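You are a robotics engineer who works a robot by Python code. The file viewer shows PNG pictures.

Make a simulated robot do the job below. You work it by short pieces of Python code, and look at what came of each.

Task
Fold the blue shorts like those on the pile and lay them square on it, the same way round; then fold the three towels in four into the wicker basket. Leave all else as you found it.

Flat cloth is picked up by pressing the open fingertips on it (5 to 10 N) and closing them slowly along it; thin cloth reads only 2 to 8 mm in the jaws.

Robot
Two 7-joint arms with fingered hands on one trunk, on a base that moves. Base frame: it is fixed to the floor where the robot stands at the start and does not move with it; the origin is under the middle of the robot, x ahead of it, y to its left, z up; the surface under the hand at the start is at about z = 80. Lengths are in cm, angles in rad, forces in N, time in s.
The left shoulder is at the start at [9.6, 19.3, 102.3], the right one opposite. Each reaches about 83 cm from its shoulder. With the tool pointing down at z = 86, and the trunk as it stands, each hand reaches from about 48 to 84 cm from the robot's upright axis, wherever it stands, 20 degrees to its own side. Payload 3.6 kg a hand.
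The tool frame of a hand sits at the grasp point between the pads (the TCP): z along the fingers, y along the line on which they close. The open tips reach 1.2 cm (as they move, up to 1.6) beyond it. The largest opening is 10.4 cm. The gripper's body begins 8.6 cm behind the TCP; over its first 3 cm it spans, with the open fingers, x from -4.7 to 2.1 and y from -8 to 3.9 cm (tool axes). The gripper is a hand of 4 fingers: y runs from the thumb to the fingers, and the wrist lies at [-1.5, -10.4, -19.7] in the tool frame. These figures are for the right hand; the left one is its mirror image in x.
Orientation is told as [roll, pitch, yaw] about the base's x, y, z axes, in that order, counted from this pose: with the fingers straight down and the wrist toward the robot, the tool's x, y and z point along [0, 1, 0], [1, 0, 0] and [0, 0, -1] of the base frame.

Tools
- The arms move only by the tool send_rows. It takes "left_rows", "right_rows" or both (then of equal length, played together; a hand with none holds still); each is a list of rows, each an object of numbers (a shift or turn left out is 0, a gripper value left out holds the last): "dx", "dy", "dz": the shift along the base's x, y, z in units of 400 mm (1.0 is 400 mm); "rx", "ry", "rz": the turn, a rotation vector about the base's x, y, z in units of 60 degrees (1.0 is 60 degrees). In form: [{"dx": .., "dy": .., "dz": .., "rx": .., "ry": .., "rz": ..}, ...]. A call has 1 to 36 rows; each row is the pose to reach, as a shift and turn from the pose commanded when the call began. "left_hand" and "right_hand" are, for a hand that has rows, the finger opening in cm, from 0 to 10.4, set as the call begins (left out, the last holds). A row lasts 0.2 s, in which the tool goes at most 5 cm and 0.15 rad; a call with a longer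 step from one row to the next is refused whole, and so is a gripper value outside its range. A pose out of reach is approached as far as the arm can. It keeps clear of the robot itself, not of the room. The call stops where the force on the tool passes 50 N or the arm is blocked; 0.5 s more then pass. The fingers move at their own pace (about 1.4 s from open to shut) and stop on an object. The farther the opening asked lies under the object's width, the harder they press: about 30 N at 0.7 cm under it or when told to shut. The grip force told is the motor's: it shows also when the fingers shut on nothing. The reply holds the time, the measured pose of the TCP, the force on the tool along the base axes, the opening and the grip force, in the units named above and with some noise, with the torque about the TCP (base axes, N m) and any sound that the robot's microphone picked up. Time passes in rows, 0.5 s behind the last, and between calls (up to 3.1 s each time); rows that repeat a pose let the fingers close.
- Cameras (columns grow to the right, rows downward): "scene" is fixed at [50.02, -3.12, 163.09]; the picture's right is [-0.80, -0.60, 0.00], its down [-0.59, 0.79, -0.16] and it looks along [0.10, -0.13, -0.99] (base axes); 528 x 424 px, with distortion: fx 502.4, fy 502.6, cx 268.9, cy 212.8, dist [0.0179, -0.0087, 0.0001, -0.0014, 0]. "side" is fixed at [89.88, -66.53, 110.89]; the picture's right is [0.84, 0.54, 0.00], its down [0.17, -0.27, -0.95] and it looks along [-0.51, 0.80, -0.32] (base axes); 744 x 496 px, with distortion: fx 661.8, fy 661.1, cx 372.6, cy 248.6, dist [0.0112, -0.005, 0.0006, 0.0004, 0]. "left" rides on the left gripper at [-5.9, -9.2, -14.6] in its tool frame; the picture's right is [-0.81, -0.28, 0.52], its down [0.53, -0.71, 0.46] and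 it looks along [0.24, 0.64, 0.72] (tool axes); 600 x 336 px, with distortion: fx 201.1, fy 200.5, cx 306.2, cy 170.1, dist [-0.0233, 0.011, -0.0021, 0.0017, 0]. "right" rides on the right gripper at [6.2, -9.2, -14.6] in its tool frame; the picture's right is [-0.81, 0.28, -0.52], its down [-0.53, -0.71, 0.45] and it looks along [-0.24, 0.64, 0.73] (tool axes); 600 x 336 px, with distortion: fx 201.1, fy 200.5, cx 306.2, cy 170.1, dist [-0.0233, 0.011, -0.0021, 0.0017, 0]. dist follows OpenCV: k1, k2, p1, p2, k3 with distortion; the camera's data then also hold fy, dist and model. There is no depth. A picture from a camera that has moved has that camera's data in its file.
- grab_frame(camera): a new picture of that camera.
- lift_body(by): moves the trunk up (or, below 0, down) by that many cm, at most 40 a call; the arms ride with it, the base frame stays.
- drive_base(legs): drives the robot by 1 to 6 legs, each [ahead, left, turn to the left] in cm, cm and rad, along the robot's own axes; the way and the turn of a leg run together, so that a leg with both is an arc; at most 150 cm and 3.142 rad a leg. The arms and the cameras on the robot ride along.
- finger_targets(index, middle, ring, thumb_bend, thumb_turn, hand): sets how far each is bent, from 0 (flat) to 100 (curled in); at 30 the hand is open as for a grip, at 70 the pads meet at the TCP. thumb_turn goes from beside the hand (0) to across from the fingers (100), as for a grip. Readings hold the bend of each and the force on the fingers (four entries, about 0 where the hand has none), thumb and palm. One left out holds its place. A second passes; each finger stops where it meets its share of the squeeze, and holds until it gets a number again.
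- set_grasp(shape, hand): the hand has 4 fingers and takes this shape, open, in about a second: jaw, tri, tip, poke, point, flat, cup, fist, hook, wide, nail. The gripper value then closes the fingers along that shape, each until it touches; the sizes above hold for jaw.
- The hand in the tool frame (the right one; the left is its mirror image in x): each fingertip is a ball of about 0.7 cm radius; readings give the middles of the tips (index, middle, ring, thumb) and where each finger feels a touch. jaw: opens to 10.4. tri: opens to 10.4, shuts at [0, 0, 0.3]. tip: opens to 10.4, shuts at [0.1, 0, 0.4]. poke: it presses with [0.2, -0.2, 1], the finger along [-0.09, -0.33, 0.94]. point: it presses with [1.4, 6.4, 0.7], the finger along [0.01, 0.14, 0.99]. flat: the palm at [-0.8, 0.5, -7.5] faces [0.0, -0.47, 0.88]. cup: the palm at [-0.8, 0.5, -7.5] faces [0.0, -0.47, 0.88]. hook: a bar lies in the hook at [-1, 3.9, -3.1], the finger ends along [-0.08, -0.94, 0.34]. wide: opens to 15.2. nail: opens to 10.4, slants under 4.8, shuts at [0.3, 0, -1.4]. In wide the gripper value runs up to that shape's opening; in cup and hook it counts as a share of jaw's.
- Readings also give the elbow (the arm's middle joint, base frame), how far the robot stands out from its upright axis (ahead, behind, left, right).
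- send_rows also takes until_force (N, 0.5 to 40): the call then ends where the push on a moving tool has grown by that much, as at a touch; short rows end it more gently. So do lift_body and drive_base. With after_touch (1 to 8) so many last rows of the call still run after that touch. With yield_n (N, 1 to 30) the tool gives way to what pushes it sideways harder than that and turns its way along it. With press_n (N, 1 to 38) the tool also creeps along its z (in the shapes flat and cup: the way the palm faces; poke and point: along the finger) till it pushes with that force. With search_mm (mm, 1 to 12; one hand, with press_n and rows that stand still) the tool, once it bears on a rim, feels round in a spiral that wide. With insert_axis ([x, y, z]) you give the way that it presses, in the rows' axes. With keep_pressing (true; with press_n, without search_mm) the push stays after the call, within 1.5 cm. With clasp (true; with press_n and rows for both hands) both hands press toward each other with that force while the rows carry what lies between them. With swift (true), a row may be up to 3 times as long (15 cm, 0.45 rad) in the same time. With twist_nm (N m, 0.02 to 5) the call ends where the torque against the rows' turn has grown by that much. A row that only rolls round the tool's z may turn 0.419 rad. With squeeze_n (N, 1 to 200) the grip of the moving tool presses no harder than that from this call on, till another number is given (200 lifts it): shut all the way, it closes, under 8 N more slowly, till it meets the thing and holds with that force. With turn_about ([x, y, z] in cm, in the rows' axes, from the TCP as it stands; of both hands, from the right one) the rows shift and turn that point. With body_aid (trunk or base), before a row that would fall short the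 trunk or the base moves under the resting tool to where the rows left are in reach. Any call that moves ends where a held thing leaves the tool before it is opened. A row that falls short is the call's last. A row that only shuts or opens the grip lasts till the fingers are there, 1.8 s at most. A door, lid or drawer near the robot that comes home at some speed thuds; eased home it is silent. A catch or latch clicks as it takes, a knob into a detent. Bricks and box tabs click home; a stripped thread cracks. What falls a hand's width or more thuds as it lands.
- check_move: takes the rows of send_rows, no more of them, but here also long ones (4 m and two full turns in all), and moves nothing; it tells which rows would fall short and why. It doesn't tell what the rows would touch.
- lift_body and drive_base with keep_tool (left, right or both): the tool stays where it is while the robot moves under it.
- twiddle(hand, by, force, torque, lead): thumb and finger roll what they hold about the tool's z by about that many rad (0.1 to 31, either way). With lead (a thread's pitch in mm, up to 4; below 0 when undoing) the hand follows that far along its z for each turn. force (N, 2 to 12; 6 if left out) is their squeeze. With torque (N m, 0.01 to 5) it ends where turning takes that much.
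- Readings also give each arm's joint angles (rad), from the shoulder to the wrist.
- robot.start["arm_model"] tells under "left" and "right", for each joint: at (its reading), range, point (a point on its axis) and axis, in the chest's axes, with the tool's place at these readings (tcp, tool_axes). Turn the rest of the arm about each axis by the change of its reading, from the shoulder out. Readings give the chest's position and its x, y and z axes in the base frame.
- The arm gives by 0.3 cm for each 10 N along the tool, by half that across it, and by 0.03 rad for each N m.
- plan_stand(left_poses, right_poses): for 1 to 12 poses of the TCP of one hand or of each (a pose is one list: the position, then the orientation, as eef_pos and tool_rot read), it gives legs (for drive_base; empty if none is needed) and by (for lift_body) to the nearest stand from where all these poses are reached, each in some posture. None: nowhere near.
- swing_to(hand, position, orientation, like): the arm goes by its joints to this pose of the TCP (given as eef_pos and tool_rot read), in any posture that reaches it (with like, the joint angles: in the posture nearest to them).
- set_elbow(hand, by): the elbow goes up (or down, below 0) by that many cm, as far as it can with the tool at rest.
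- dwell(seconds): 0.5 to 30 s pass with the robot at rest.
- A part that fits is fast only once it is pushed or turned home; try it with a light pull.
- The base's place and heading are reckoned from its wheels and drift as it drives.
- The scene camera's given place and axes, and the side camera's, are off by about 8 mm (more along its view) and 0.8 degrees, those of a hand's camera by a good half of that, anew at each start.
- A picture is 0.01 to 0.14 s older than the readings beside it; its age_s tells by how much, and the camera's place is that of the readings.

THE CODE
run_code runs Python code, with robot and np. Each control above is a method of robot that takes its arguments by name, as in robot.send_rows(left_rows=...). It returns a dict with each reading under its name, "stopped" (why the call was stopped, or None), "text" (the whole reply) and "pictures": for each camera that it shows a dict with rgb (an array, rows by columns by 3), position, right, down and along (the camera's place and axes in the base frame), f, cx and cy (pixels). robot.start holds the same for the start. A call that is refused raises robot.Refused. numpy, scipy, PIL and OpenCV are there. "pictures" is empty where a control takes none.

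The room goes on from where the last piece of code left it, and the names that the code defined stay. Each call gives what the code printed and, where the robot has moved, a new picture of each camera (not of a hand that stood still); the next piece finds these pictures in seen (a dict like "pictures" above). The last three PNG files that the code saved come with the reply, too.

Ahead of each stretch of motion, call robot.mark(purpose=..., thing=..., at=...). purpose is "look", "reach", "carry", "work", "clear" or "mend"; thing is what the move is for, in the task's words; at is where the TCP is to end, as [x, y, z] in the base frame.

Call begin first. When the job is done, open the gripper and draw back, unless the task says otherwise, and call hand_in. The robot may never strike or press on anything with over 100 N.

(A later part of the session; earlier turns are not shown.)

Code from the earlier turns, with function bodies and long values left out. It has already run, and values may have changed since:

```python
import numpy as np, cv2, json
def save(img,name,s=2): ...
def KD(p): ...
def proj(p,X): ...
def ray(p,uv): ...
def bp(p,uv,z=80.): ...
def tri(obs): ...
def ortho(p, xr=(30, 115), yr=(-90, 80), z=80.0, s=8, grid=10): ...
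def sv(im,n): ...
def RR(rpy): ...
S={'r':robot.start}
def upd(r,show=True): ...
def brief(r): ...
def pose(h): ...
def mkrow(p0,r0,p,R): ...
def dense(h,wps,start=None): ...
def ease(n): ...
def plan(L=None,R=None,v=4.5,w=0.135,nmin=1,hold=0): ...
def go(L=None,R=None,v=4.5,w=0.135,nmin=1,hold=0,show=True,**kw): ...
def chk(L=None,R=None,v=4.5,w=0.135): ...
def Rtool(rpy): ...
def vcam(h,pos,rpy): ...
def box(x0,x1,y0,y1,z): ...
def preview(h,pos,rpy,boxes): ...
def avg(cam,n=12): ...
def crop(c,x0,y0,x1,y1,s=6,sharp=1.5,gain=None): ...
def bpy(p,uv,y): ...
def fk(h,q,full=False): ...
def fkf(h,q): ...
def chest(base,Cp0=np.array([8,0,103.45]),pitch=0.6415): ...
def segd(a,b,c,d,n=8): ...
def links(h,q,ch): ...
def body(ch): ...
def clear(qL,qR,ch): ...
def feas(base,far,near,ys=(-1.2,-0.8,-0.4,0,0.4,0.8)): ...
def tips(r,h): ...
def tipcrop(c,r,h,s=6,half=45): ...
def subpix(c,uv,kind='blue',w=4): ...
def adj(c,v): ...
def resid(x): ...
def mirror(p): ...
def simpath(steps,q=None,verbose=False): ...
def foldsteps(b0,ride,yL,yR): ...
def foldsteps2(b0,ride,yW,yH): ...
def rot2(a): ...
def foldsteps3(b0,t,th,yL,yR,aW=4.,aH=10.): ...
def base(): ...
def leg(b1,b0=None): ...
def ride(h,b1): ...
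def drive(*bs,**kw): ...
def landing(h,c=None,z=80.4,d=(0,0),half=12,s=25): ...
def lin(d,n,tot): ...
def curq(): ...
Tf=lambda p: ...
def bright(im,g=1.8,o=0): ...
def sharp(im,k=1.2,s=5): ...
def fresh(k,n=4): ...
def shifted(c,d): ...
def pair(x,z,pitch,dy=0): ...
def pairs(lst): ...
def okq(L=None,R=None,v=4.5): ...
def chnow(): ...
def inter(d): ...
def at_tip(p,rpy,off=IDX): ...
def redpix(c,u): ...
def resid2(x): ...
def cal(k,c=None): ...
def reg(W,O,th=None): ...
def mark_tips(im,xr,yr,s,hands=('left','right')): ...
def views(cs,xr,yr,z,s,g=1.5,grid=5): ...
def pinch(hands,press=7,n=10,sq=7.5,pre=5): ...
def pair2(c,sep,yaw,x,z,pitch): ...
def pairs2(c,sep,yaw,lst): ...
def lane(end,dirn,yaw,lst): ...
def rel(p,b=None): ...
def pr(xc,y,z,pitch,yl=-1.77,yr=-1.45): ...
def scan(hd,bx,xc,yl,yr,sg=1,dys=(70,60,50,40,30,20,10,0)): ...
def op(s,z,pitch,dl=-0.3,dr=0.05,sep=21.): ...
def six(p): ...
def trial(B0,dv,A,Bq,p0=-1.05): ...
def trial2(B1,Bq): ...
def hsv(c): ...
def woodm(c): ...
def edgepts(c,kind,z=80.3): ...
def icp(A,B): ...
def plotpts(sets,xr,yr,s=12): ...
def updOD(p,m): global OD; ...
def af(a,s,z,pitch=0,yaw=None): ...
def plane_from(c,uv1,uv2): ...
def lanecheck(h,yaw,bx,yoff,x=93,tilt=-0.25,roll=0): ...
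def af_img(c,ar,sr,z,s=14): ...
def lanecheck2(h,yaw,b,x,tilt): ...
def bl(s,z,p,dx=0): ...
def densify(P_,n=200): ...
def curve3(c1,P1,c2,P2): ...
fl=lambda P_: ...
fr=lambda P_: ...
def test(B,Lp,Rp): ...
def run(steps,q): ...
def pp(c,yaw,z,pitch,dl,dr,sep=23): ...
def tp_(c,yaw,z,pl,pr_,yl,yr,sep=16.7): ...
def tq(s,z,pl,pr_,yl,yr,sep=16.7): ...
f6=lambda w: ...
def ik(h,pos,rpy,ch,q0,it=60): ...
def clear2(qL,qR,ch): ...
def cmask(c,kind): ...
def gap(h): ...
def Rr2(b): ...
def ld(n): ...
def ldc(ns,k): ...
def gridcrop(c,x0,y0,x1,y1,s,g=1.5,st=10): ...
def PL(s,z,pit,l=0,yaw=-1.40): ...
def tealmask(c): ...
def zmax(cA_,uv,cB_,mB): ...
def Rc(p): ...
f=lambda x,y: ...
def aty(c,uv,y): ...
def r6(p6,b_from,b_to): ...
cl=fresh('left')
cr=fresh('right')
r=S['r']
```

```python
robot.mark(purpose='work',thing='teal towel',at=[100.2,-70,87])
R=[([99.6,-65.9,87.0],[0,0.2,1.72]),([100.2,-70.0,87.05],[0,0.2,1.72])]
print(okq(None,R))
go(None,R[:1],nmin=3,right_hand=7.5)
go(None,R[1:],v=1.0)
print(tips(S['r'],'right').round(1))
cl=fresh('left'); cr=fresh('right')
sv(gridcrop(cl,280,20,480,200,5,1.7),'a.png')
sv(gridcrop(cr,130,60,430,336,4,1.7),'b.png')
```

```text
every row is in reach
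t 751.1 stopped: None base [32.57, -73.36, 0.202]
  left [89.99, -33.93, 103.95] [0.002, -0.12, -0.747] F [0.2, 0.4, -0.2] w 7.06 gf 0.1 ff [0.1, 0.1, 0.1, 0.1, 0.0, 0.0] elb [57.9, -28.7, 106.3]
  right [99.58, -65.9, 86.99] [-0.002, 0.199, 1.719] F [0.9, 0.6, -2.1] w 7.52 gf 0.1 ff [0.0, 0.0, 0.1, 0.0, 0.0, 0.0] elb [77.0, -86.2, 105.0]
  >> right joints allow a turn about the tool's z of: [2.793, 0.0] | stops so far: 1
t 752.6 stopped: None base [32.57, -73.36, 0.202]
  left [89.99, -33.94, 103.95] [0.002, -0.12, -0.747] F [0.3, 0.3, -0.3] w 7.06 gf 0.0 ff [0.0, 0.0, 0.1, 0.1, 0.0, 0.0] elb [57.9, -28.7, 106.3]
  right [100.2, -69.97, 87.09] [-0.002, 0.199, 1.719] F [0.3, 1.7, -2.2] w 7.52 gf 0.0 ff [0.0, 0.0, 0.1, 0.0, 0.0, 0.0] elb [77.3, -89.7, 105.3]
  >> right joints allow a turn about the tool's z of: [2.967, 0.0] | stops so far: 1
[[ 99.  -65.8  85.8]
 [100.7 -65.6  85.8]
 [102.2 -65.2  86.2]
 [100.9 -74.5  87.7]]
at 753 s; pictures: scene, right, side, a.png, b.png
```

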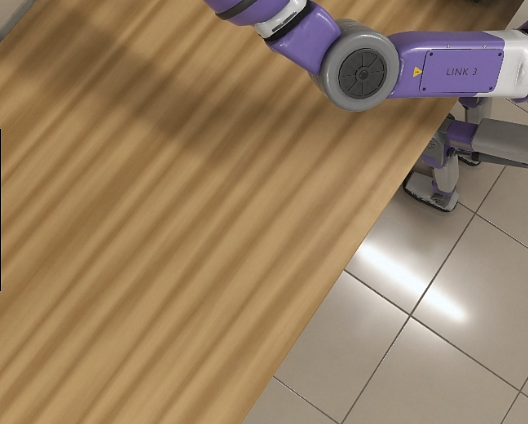

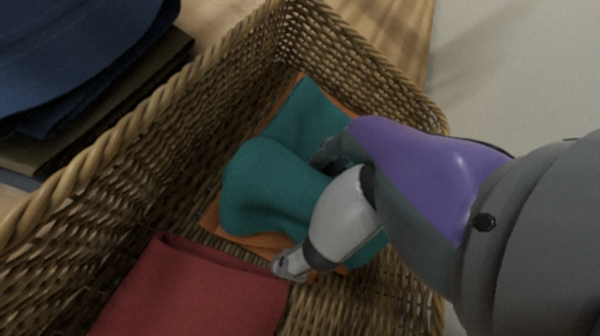

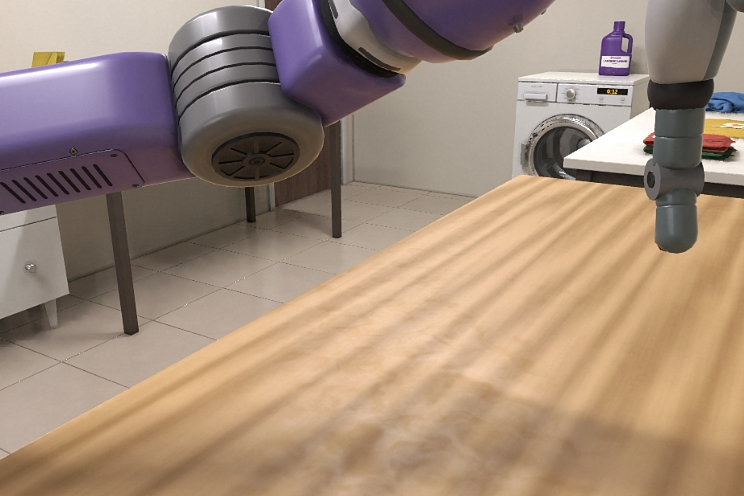

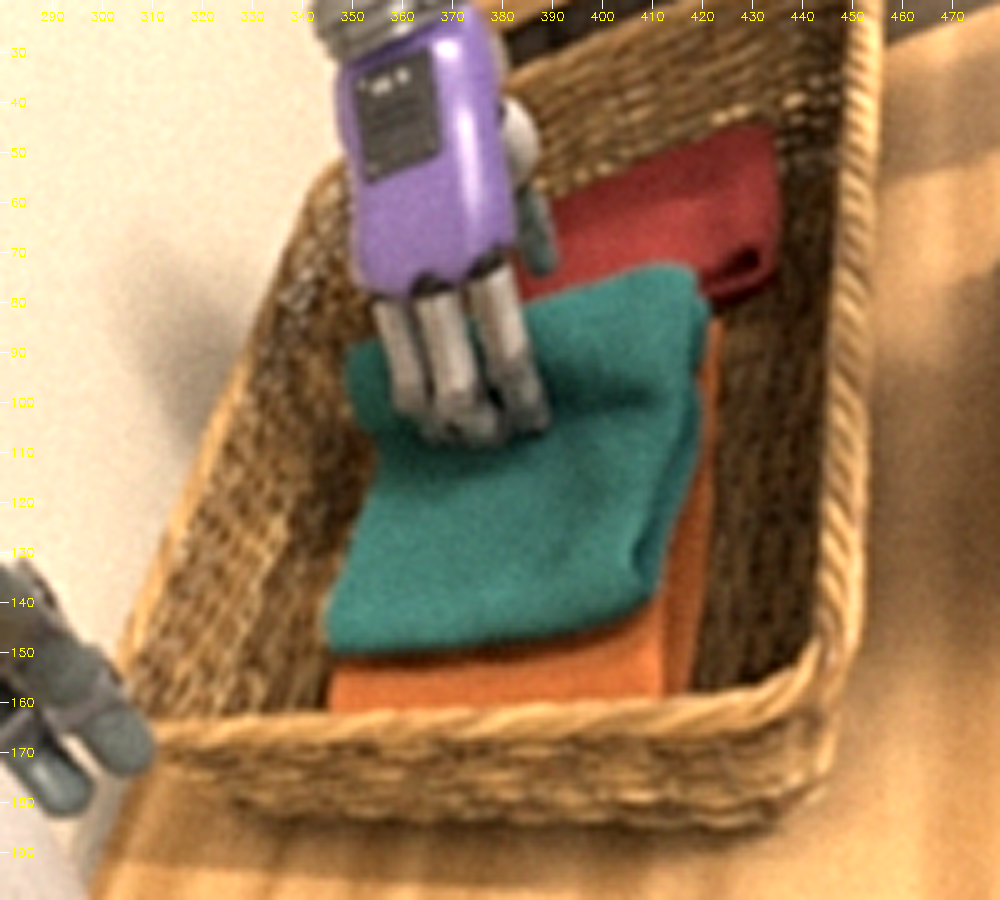

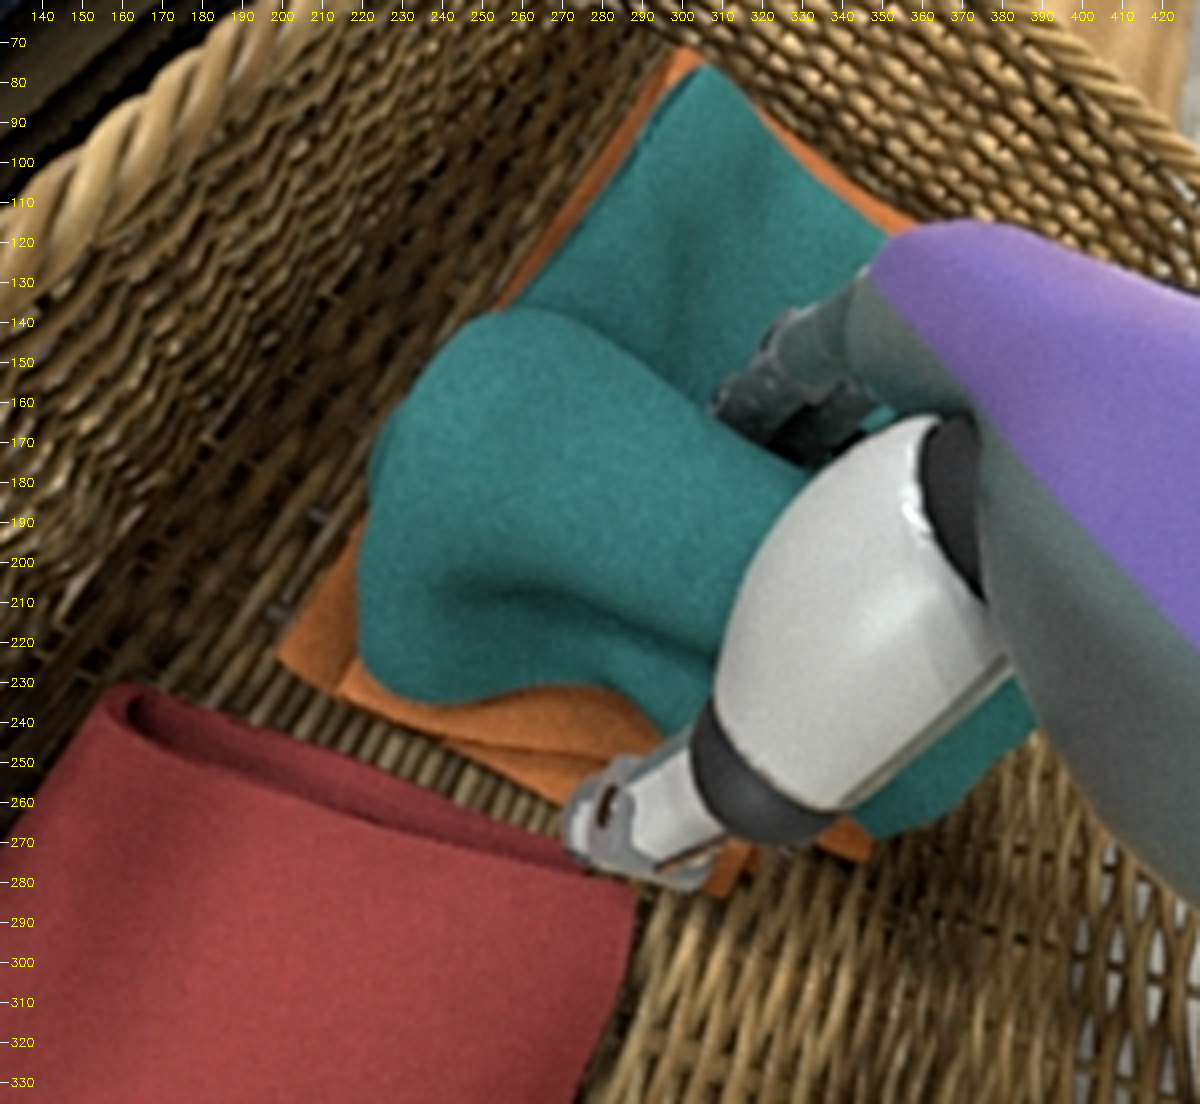

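```python
L=[([94.5,-46,99.5],[0,-0.08,-1.15]),([97.6,-55.5,92],[0,-0.03,-1.38]),([97.7,-56.2,86.8],[0,0,-1.40])]
R=[([100.1,-69.3,89],[0,0.2,1.71]),([100.4,-71,91.8],[0,0.2,1.70]),([100.9,-74.5,90.5],[0,0.2,1.70]),([100.8,-74.0,88],[0,0.2,1.70])]
b0=base()
run([(b0,list(pose('left')[0])+list(pose('left')[1]),list(pose('right')[0])+list(pose('right')[1])),(b0,L[0][0]+L[0][1],R[1][0]+R[1][1]),(b0,L[1][0]+L[1][1],R[2][0]+R[2][1]),(b0,L[2][0]+L[2][1],R[3][0]+R[3][1]),(b0,[97.7,-56.2,85.2,0,0,-1.4],[100.4,-71,85.8,0,0.2,1.7]),(b0,[97.7,-56.2,85.2,0,0,-1.4],[101.3,-77.5,85,0,0.2,1.7])],curq())
print(okq(L,R)); print(okq(L,R+[([100.4,-71,85.8],[0,0.2,1.7]),([101.3,-77.5,85],[0,0.2,1.7])]))
```

```text
[ 32.6 -73.4   0.2] [ 90. -34. 104.] [0. 0.] [26.5 18.8] [[58.0, -29.0, 106.0], [77.0, -89.0, 105.0]] [ 2.3  0.8 -0.9  1.   1.7 -1.6 -0.6] [ 2.3  0.3 -1.6  0.6  2.  -1.5 -1.1]
[ 32.6 -73.4   0.2] [ 94. -46. 100.] [0. 0.] [16.9 17.1] [[65.0, -36.0, 106.0], [77.0, -88.0, 108.0]] [ 2.3  0.4 -1.   0.7  1.8 -1.7 -0.9] [ 2.4  0.2 -1.5  0.5  2.  -1.6 -1.1]
[ 32.6 -73.4   0.2] [ 98. -56.  92.] [0. 0.] [11.3 15.6] [[69.0, -46.0, 106.0], [77.0, -91.0, 107.0]] [ 2.3  0.1 -1.   0.4  1.7 -1.6 -1.2] [ 2.4  0.3 -1.6  0.6  2.  -1.6 -1.2]
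[ 32.6 -73.4   0.2] [ 98. -56.  87.] [0. 0.] [10.1 17.3] [[69.0, -46.0, 103.0], [77.0, -92.0, 106.0]] [ 2.2  0.1 -1.1  0.4  1.7 -1.6 -1.3] [ 2.3  0.3 -1.6  0.7  2.  -1.5 -1.2]
[ 32.6 -73.4   0.2] [ 98. -56.  85.] [0. 0.] [ 7.1 17.9] [[69.0, -46.0, 102.0], [77.0, -90.0, 105.0]] [ 2.2  0.1 -1.1  0.5  1.7 -1.5 -1.3] [ 2.3  0.3 -1.6  0.7  2.  -1.5 -1.1]
[ 32.6 -73.4   0.2] [ 98. -56.  85.] [0. 0.] [13.6 17.9] [[69.0, -46.0, 102.0], [77.0, -94.0, 104.0]] [ 2.2  0.1 -1.1  0.5  1.7 -1.5 -1.3] [ 2.3  0.4 -1.6  0.7  2.  -1.5 -1.2]
every row is in reach
every row is in reach
at 753 s; pictures: scene, side
```

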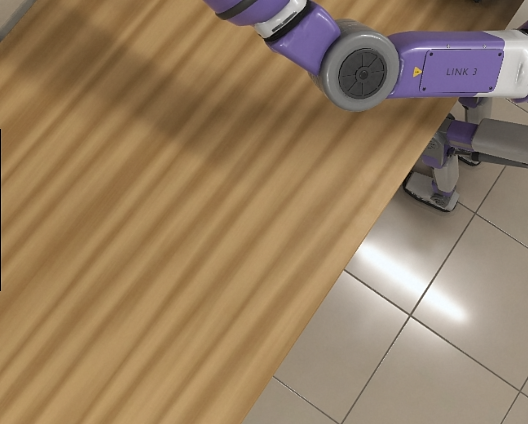

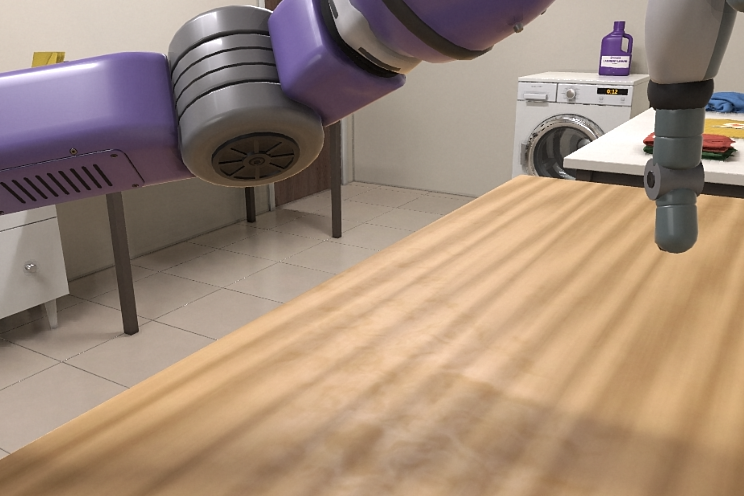

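```python
robot.mark(purpose='mend',thing='teal towel',at=[100.8,-74,88])
L1_=[([95,-48,98.5],[0,-0.07,-0.88])]
R1_=[([100.1,-69.0,89],[0,0.2,1.71]),([100.2,-70,92],[0,0.2,1.70])]
print(okq(L1_,R1_))
go(L1_,R1_,v=3.0,left_hand=1.5)
L2_=[([97.7,-56.2,92.5],[0,-0.02,-0.95]),([97.9,-57.2,86.8],[0,0,-0.95])]
R2_=[([100.9,-74.0,91.3],[0,0.2,1.70]),([100.8,-74.0,88],[0,0.2,1.70])]
print(okq(L2_,R2_))
if okq(L2_,R2_).startswith('every'):
    go(L2_,R2_,v=2.5,right_hand=4.5)
    print(tips(S['r'],'right').round(1),tips(S['r'],'left').round(1))
    cl=fresh('left'); cr=fresh('right')
    sv(gridcrop(cl,220,20,520,300,4,1.7),'a.png')
    sv(gridcrop(cr,130,40,430,320,4,1.7),'b.png')
```

```text
every row is in reach
t 755.0 stopped: None base [32.57, -73.36, 0.202]
  left [95.04, -48.0, 98.55] [-0.003, -0.072, -0.881] F [0.0, 0.0, -0.4] w 1.33 gf 0.2 ff [0.0, 0.1, 0.0, 0.0, 0.1, 0.0] elb [63.3, -34.0, 104.1]
  right [100.21, -70.03, 91.97] [0.003, 0.202, 1.703] F [0.4, 1.0, -2.4] w 7.52 gf 0.1 ff [0.1, 0.0, 0.0, 0.0, 0.0, 0.1] elb [76.8, -87.9, 107.7]
  >> left joints allow a turn about the tool's z of: [0.524, -2.618] | right joints allow a turn about the tool's z of: [2.967, 0.0] | stops so far: 1
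every row is in reach
t 757.4 stopped: None base [32.57, -73.36, 0.202]
  left [97.86, -57.22, 86.75] [-0.003, 0.002, -0.953] F [-0.1, 0.2, -0.1] w 1.37 gf 0.1 ff [0.0, 0.1, 0.0, 0.0, 0.0, 0.1] elb [66.4, -39.1, 99.2]
  right [100.81, -74.02, 87.99] [-0.003, 0.199, 1.702] F [0.4, 1.0, -2.2] w 4.5 gf 0.0 ff [0.0, 0.1, 0.0, 0.0, 0.0, 0.1] elb [77.2, -92.6, 105.7]
  >> left joints allow a turn about the tool's z of: [0.349, -2.443] | right joints allow a turn about the tool's z of: [3.142, -0.175] | stops so far: 1
[[ 99.8 -71.3  87. ]
 [101.6 -71.   87.1]
 [103.1 -70.8  87.4]
 [101.2 -76.9  88.3]] [[ 98.2 -58.7  86.4]
 [ 99.5 -57.7  86.4]
 [100.9 -56.9  86.8]
 [ 97.  -56.   86.4]]
at 757 s; pictures: scene, right, left, side, a.png, b.png
```

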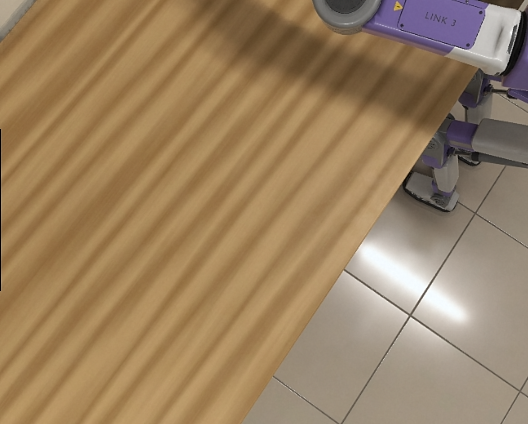

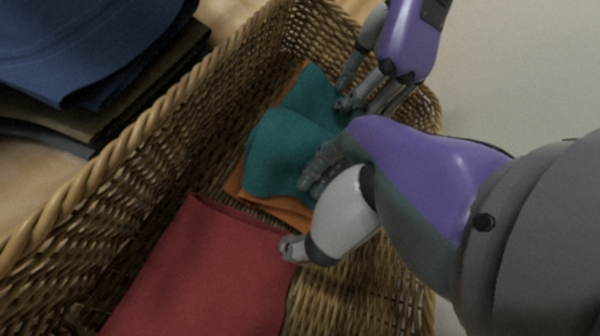

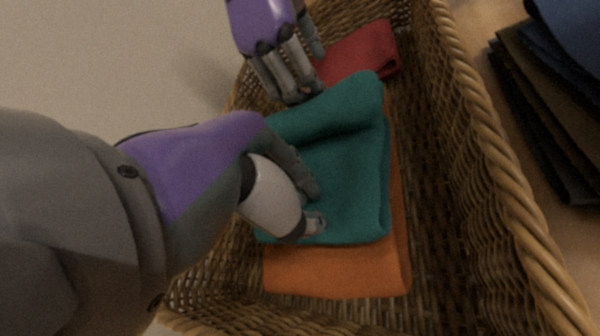

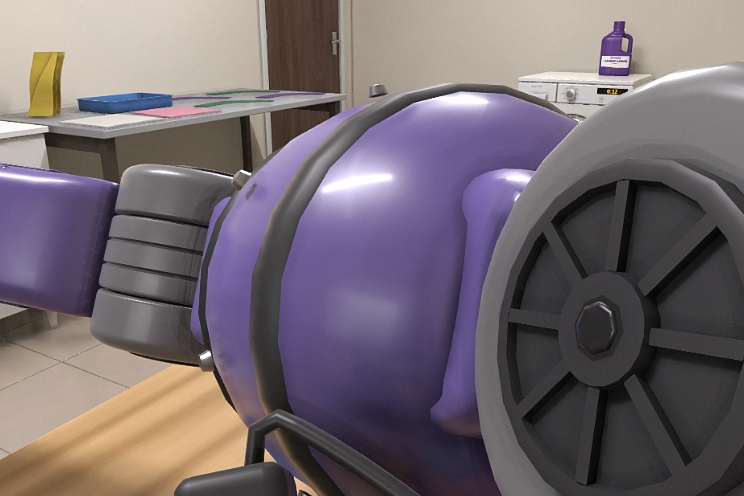

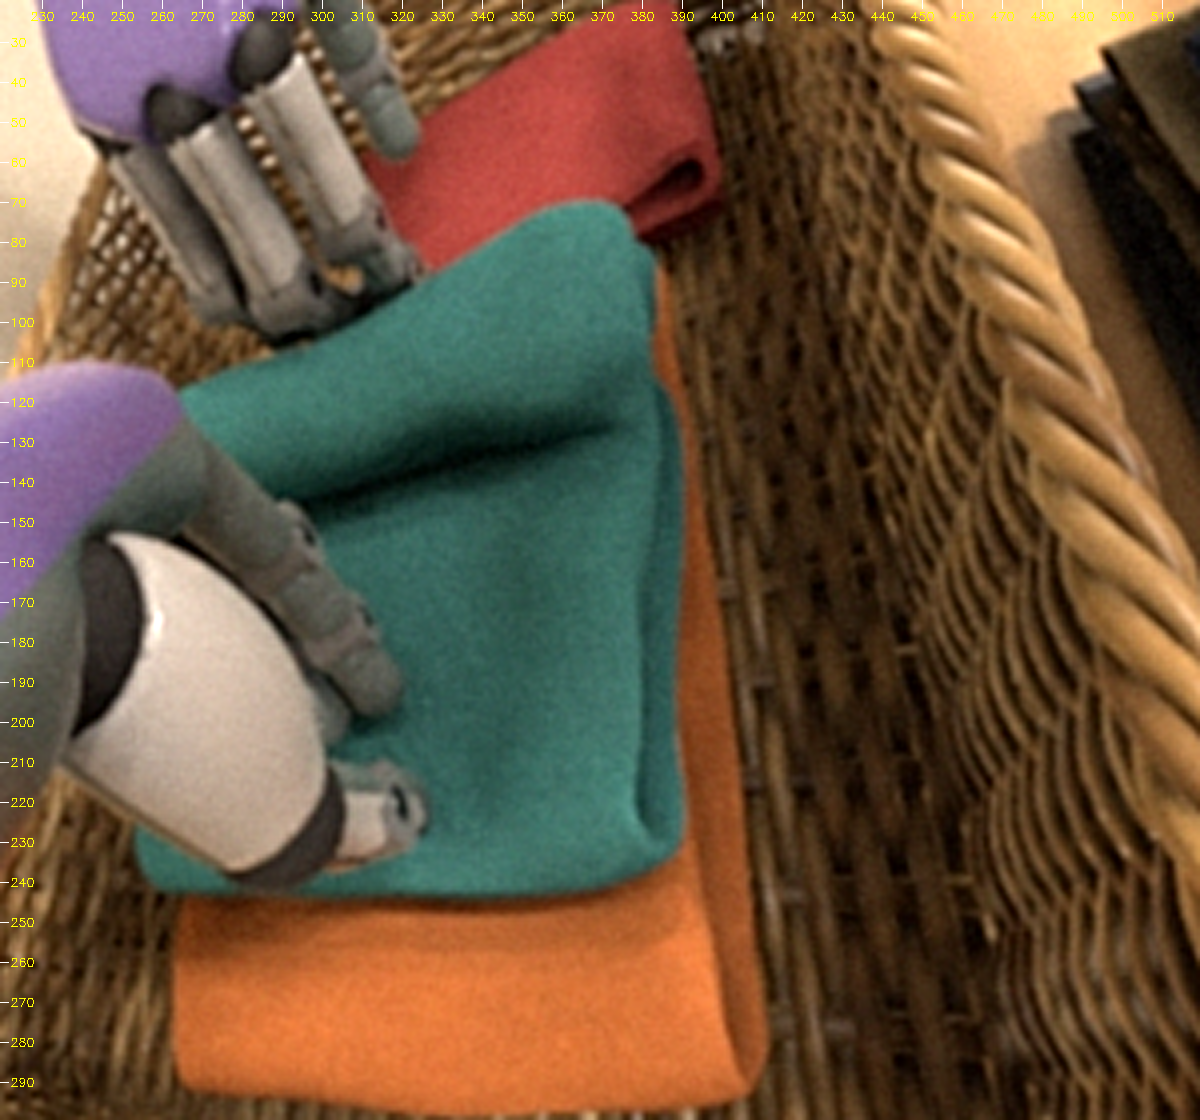

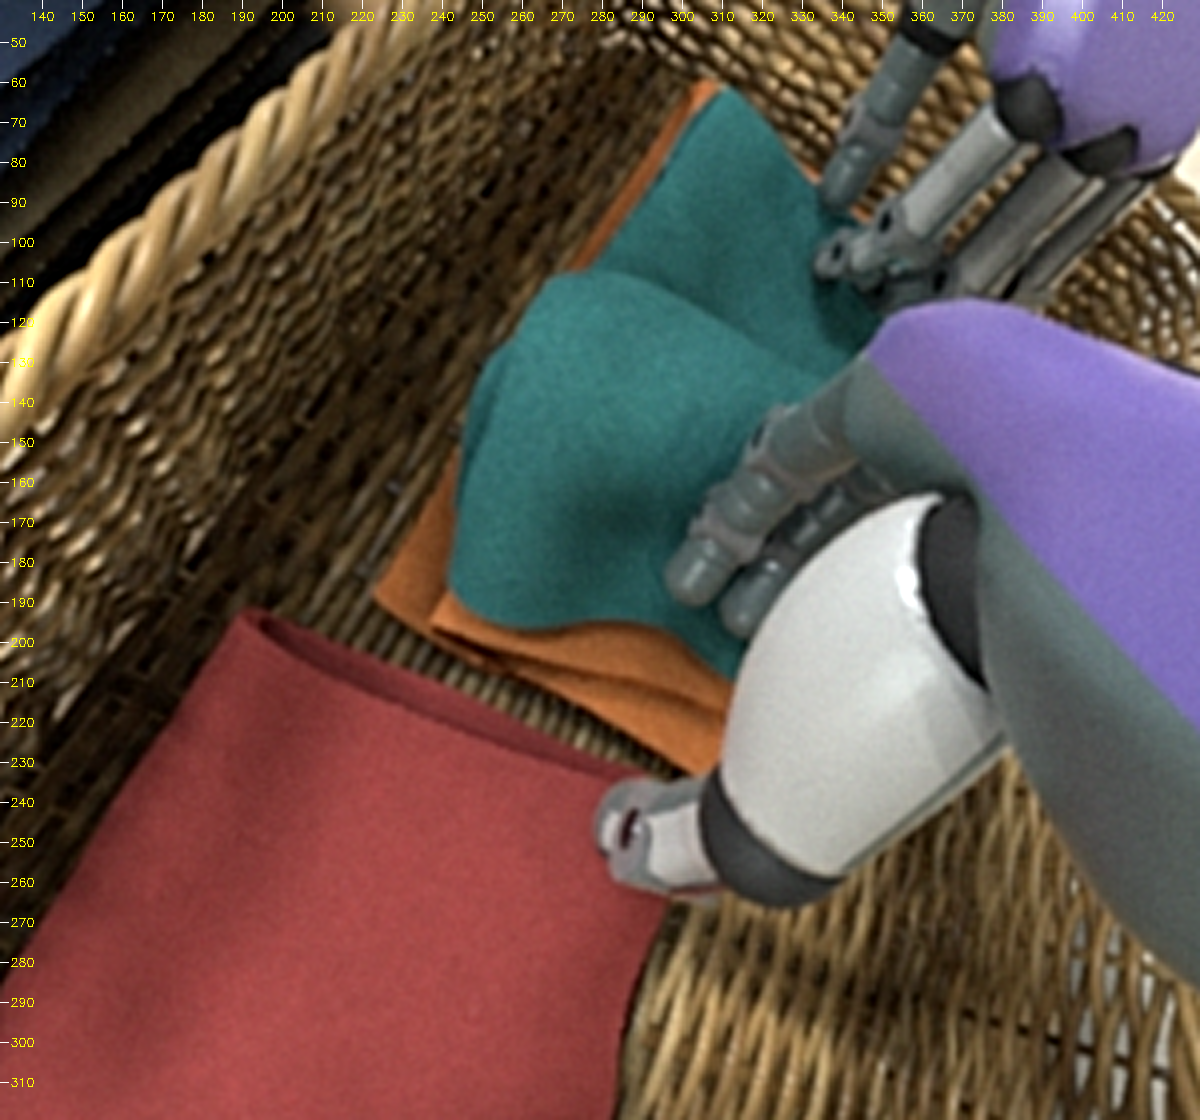

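```python
sv(np.vstack([views([cr,cl],(86,114),(-82,-46),84.5,20,1.8),views([cr,cl],(86,114),(-82,-46),82.3,20,1.8)]),'c.png')
for n,ur,ul in [('teal fold near',(311,62),(384,232)),('orange fold near',(306,60),(406,290)),('red corner',(191,192),(392,58))]:
    X,e=tri([(cr,np.array([ur],float)),(cl,np.array([ul],float))]); print(n,X.round(1),e)
```

```text
teal fold near [ 91.7 -55.9  86. ] [array([[-1.2, -0.5]]), array([[-2.5,  0.2]])]
orange fold near [ 90.4 -52.4  83.2] [array([[-0.8, -0.4]]), array([[-2.1,  0. ]])]
red corner [ 92.8 -77.4  84.1] [array([[3.5, 1.3]]), array([[ 2.4, -1.5]])]
at 757 s; pictures: c.png
```

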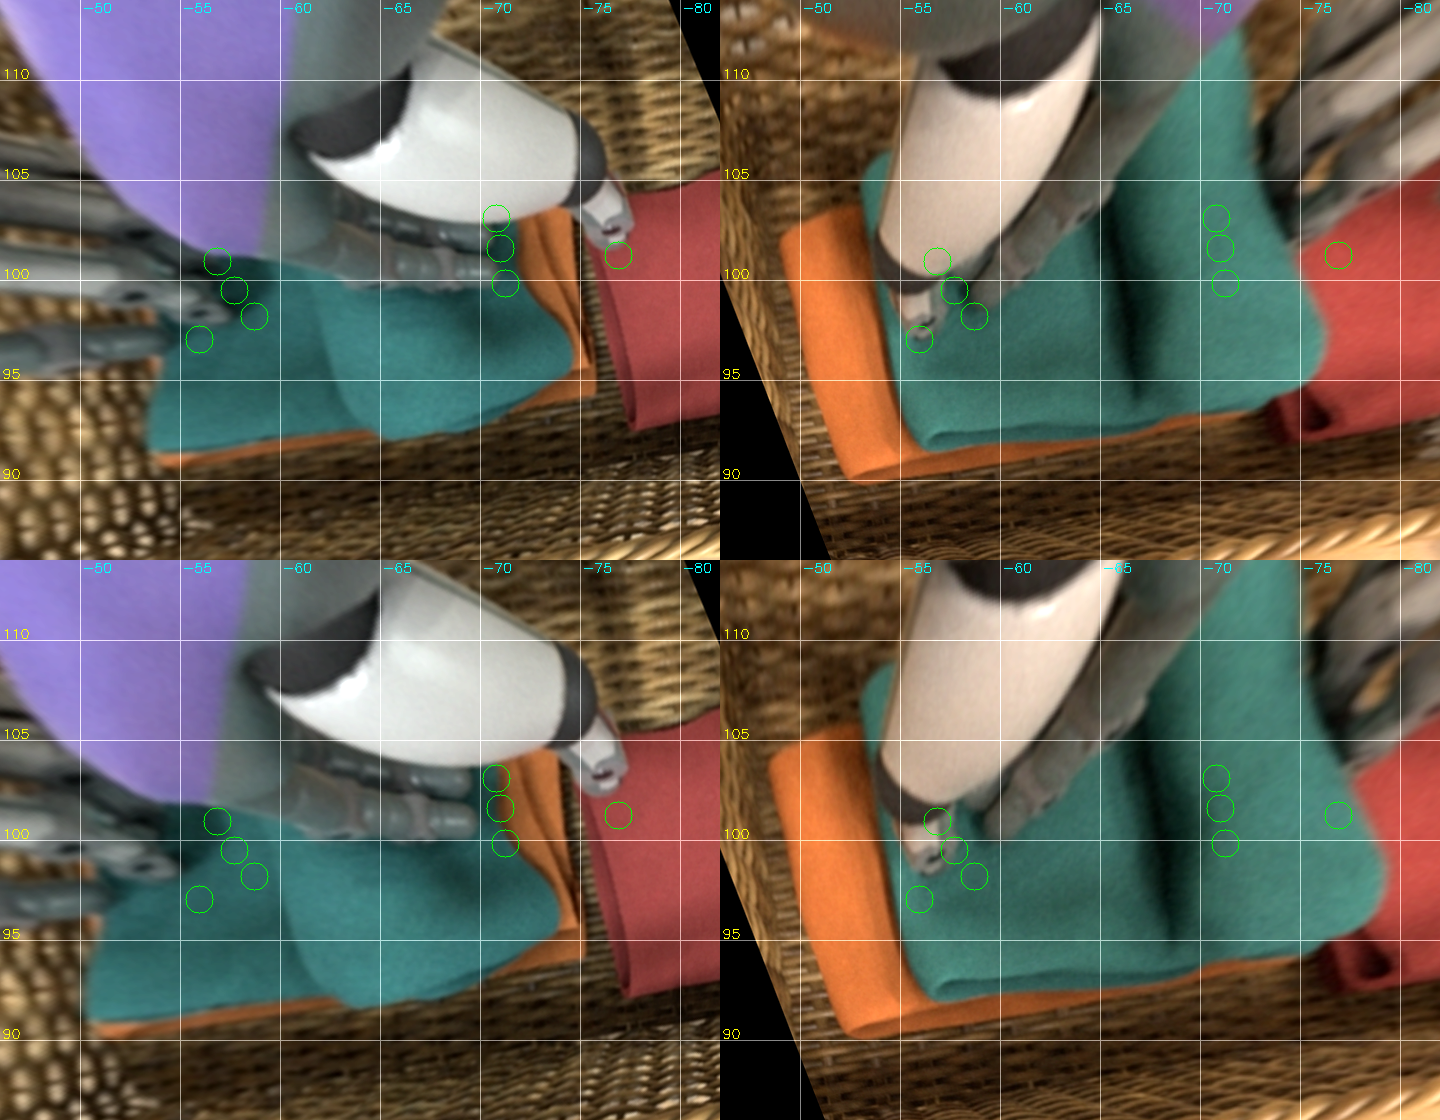

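```python
robot.mark(purpose='work',thing='teal towel',at=[100.4,-71,85.8])
L=[([98.1,-58.5,86.6],[0,0,-0.95]),([98.1,-58.6,85.2],[0,0,-0.95])]
R=[([100.45,-71.2,87.6],[0,0.2,1.70]),([100.4,-71.0,85.8],[0,0.2,1.70])]
print(okq(L,R))
go(L,R,v=1.0,hold=2)
print(tips(S['r'],'right').round(1),tips(S['r'],'left').round(1))
cl=fresh('left'); cr=fresh('right')
sv(gridcrop(cl,220,20,520,300,4,1.7),'a.png')
sv(gridcrop(cr,130,40,430,320,4,1.7),'b.png')
```

```text
every row is in reach
t 759.7 stopped: None base [32.57, -73.36, 0.202]
  left [98.01, -58.57, 85.32] [0.005, 0.003, -0.951] F [0.6, 0.5, 1.6] w 1.62 gf 0.0 ff [0.0, 0.0, 0.1, 0.1, 0.0, 0.1] elb [66.6, -39.8, 98.4]
  right [100.43, -70.92, 86.17] [0.0, 0.194, 1.691] F [0.6, -0.3, 4.4] w 4.54 gf 0.0 ff [0.1, 0.1, 0.1, 0.0, 0.1, 0.0] elb [77.4, -90.8, 104.6]
  >> left joints allow a turn about the tool's z of: [0.349, -2.443] | right joints allow a turn about the tool's z of: [2.793, -0.175] | stops so far: 1
[[ 99.5 -68.3  85.3]
 [101.2 -68.   85.2]
 [102.8 -67.7  85.5]
 [100.8 -74.1  86.4]] [[ 98.4 -60.1  84.9]
 [ 99.6 -59.1  85. ]
 [101.1 -58.2  85.4]
 [ 97.2 -57.3  85. ]]
at 760 s; pictures: scene, right, left, side, a.png, b.png
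```

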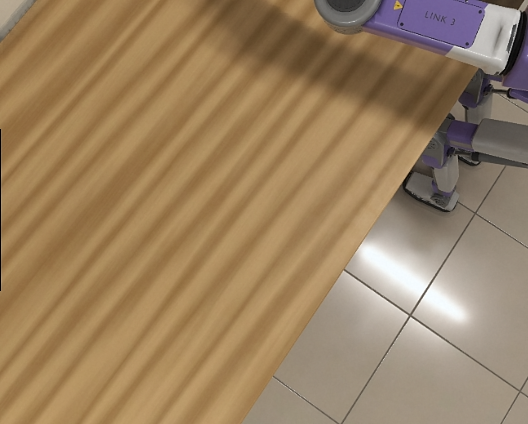

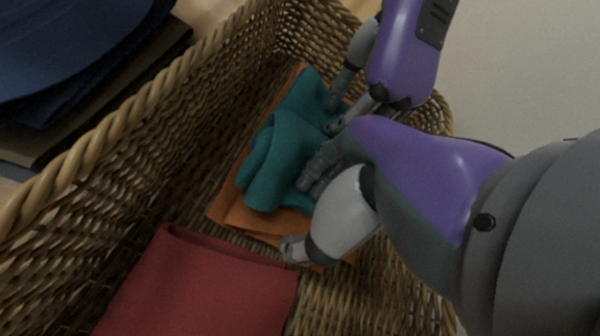

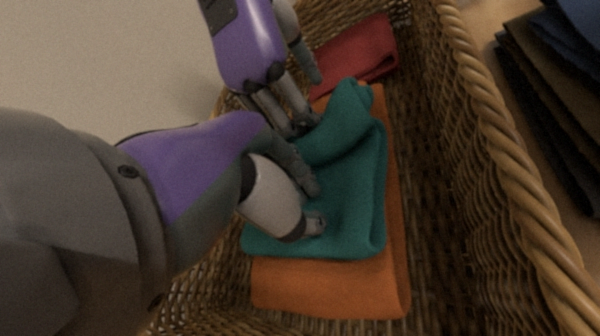

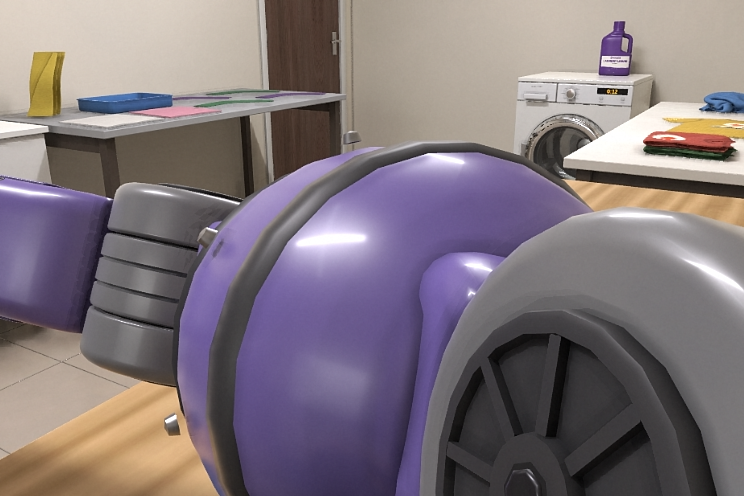

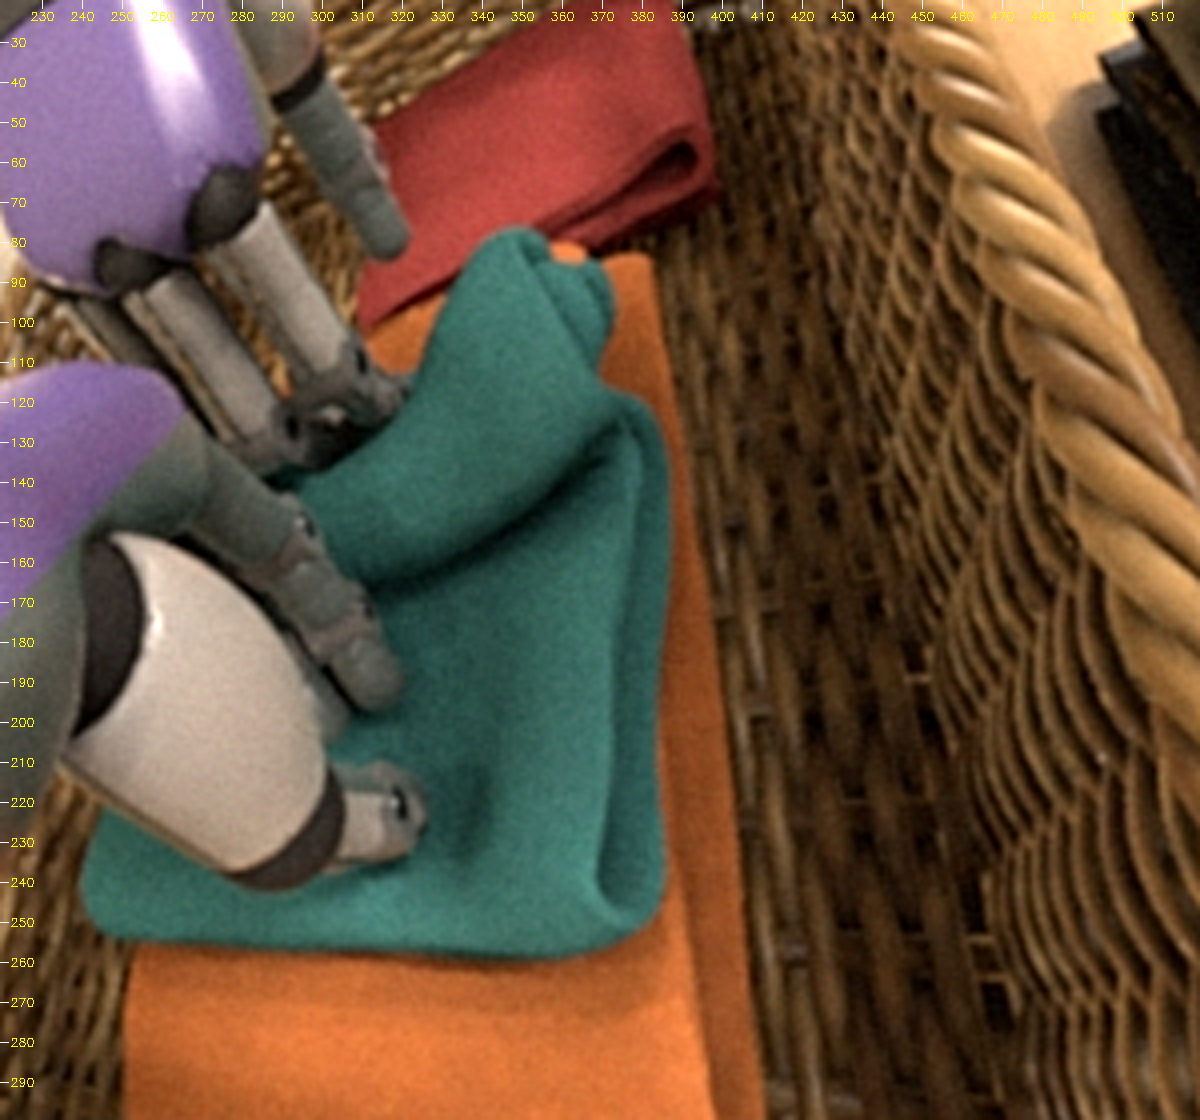

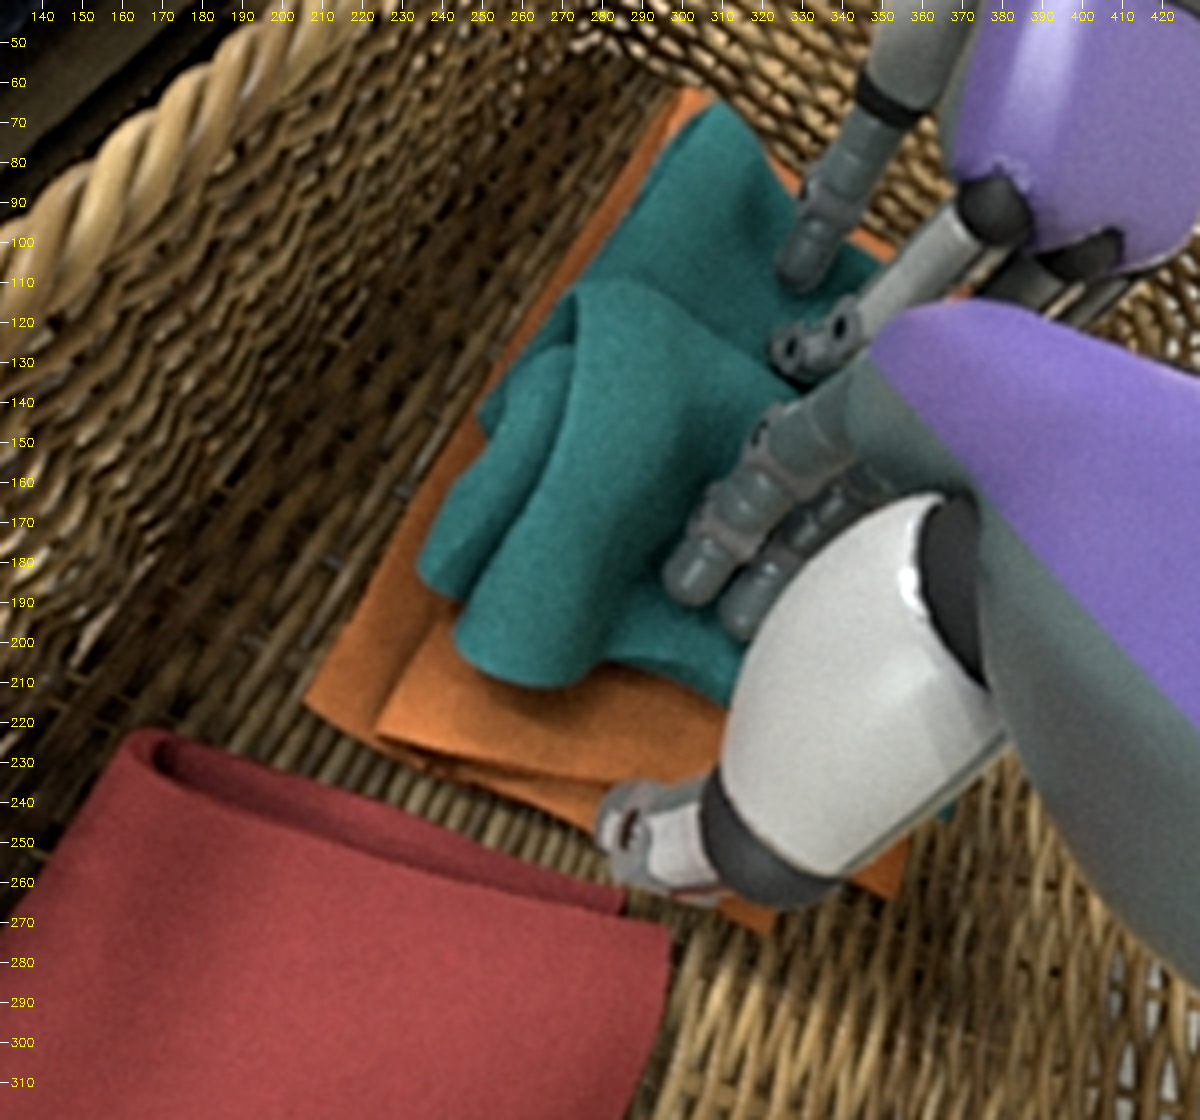

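```python
L=[([98.05,-58.2,85.1],[0,0,-0.95]),([97.7,-56.0,85.1],[0,0,-0.95])]
R=[([100.5,-71.8,85.95],[0,0.2,1.70]),([100.8,-73.8,85.7],[0,0.2,1.70]),([101.0,-75.3,85.55],[0,0.2,1.70])]
print(okq(L,R))
go(L,R,v=0.8,hold=2)
print(tips(S['r'],'right').round(1),tips(S['r'],'left').round(1))
cl=fresh('left'); cr=fresh('right')
sv(gridcrop(cl,220,20,520,300,4,1.7),'a.png')
sv(gridcrop(cr,130,40,430,320,4,1.7),'b.png')
```

```text
every row is in reach
t 762.2 stopped: None base [32.57, -73.36, 0.202]
  left [97.79, -56.05, 85.08] [-0.002, -0.007, -0.951] F [0.3, -0.1, 1.4] w 1.08 gf 0.7 ff [0.0, 0.1, 0.0, 0.1, 0.0, 0.0] elb [65.9, -38.4, 98.0]
  right [100.99, -75.34, 85.22] [0.002, 0.206, 1.7] F [0.7, 1.2, -2.0] w 4.61 gf 0.0 ff [0.0, 0.0, 0.0, 0.0, 0.0, 0.0] elb [77.2, -93.6, 104.5]
  >> left joints allow a turn about the tool's z of: [0.349, -2.443] | right joints allow a turn about the tool's z of: [3.142, -0.175] | stops so far: 1
[[100.  -72.6  84.2]
 [101.7 -72.5  84.2]
 [103.3 -72.1  84.5]
 [101.4 -78.5  85.5]] [[ 97.8 -57.2  84.8]
 [ 99.4 -56.3  84.8]
 [100.4 -55.1  84.9]
 [ 97.3 -55.2  84.9]]
at 762 s; pictures: scene, right, left, side, a.png, b.png
```

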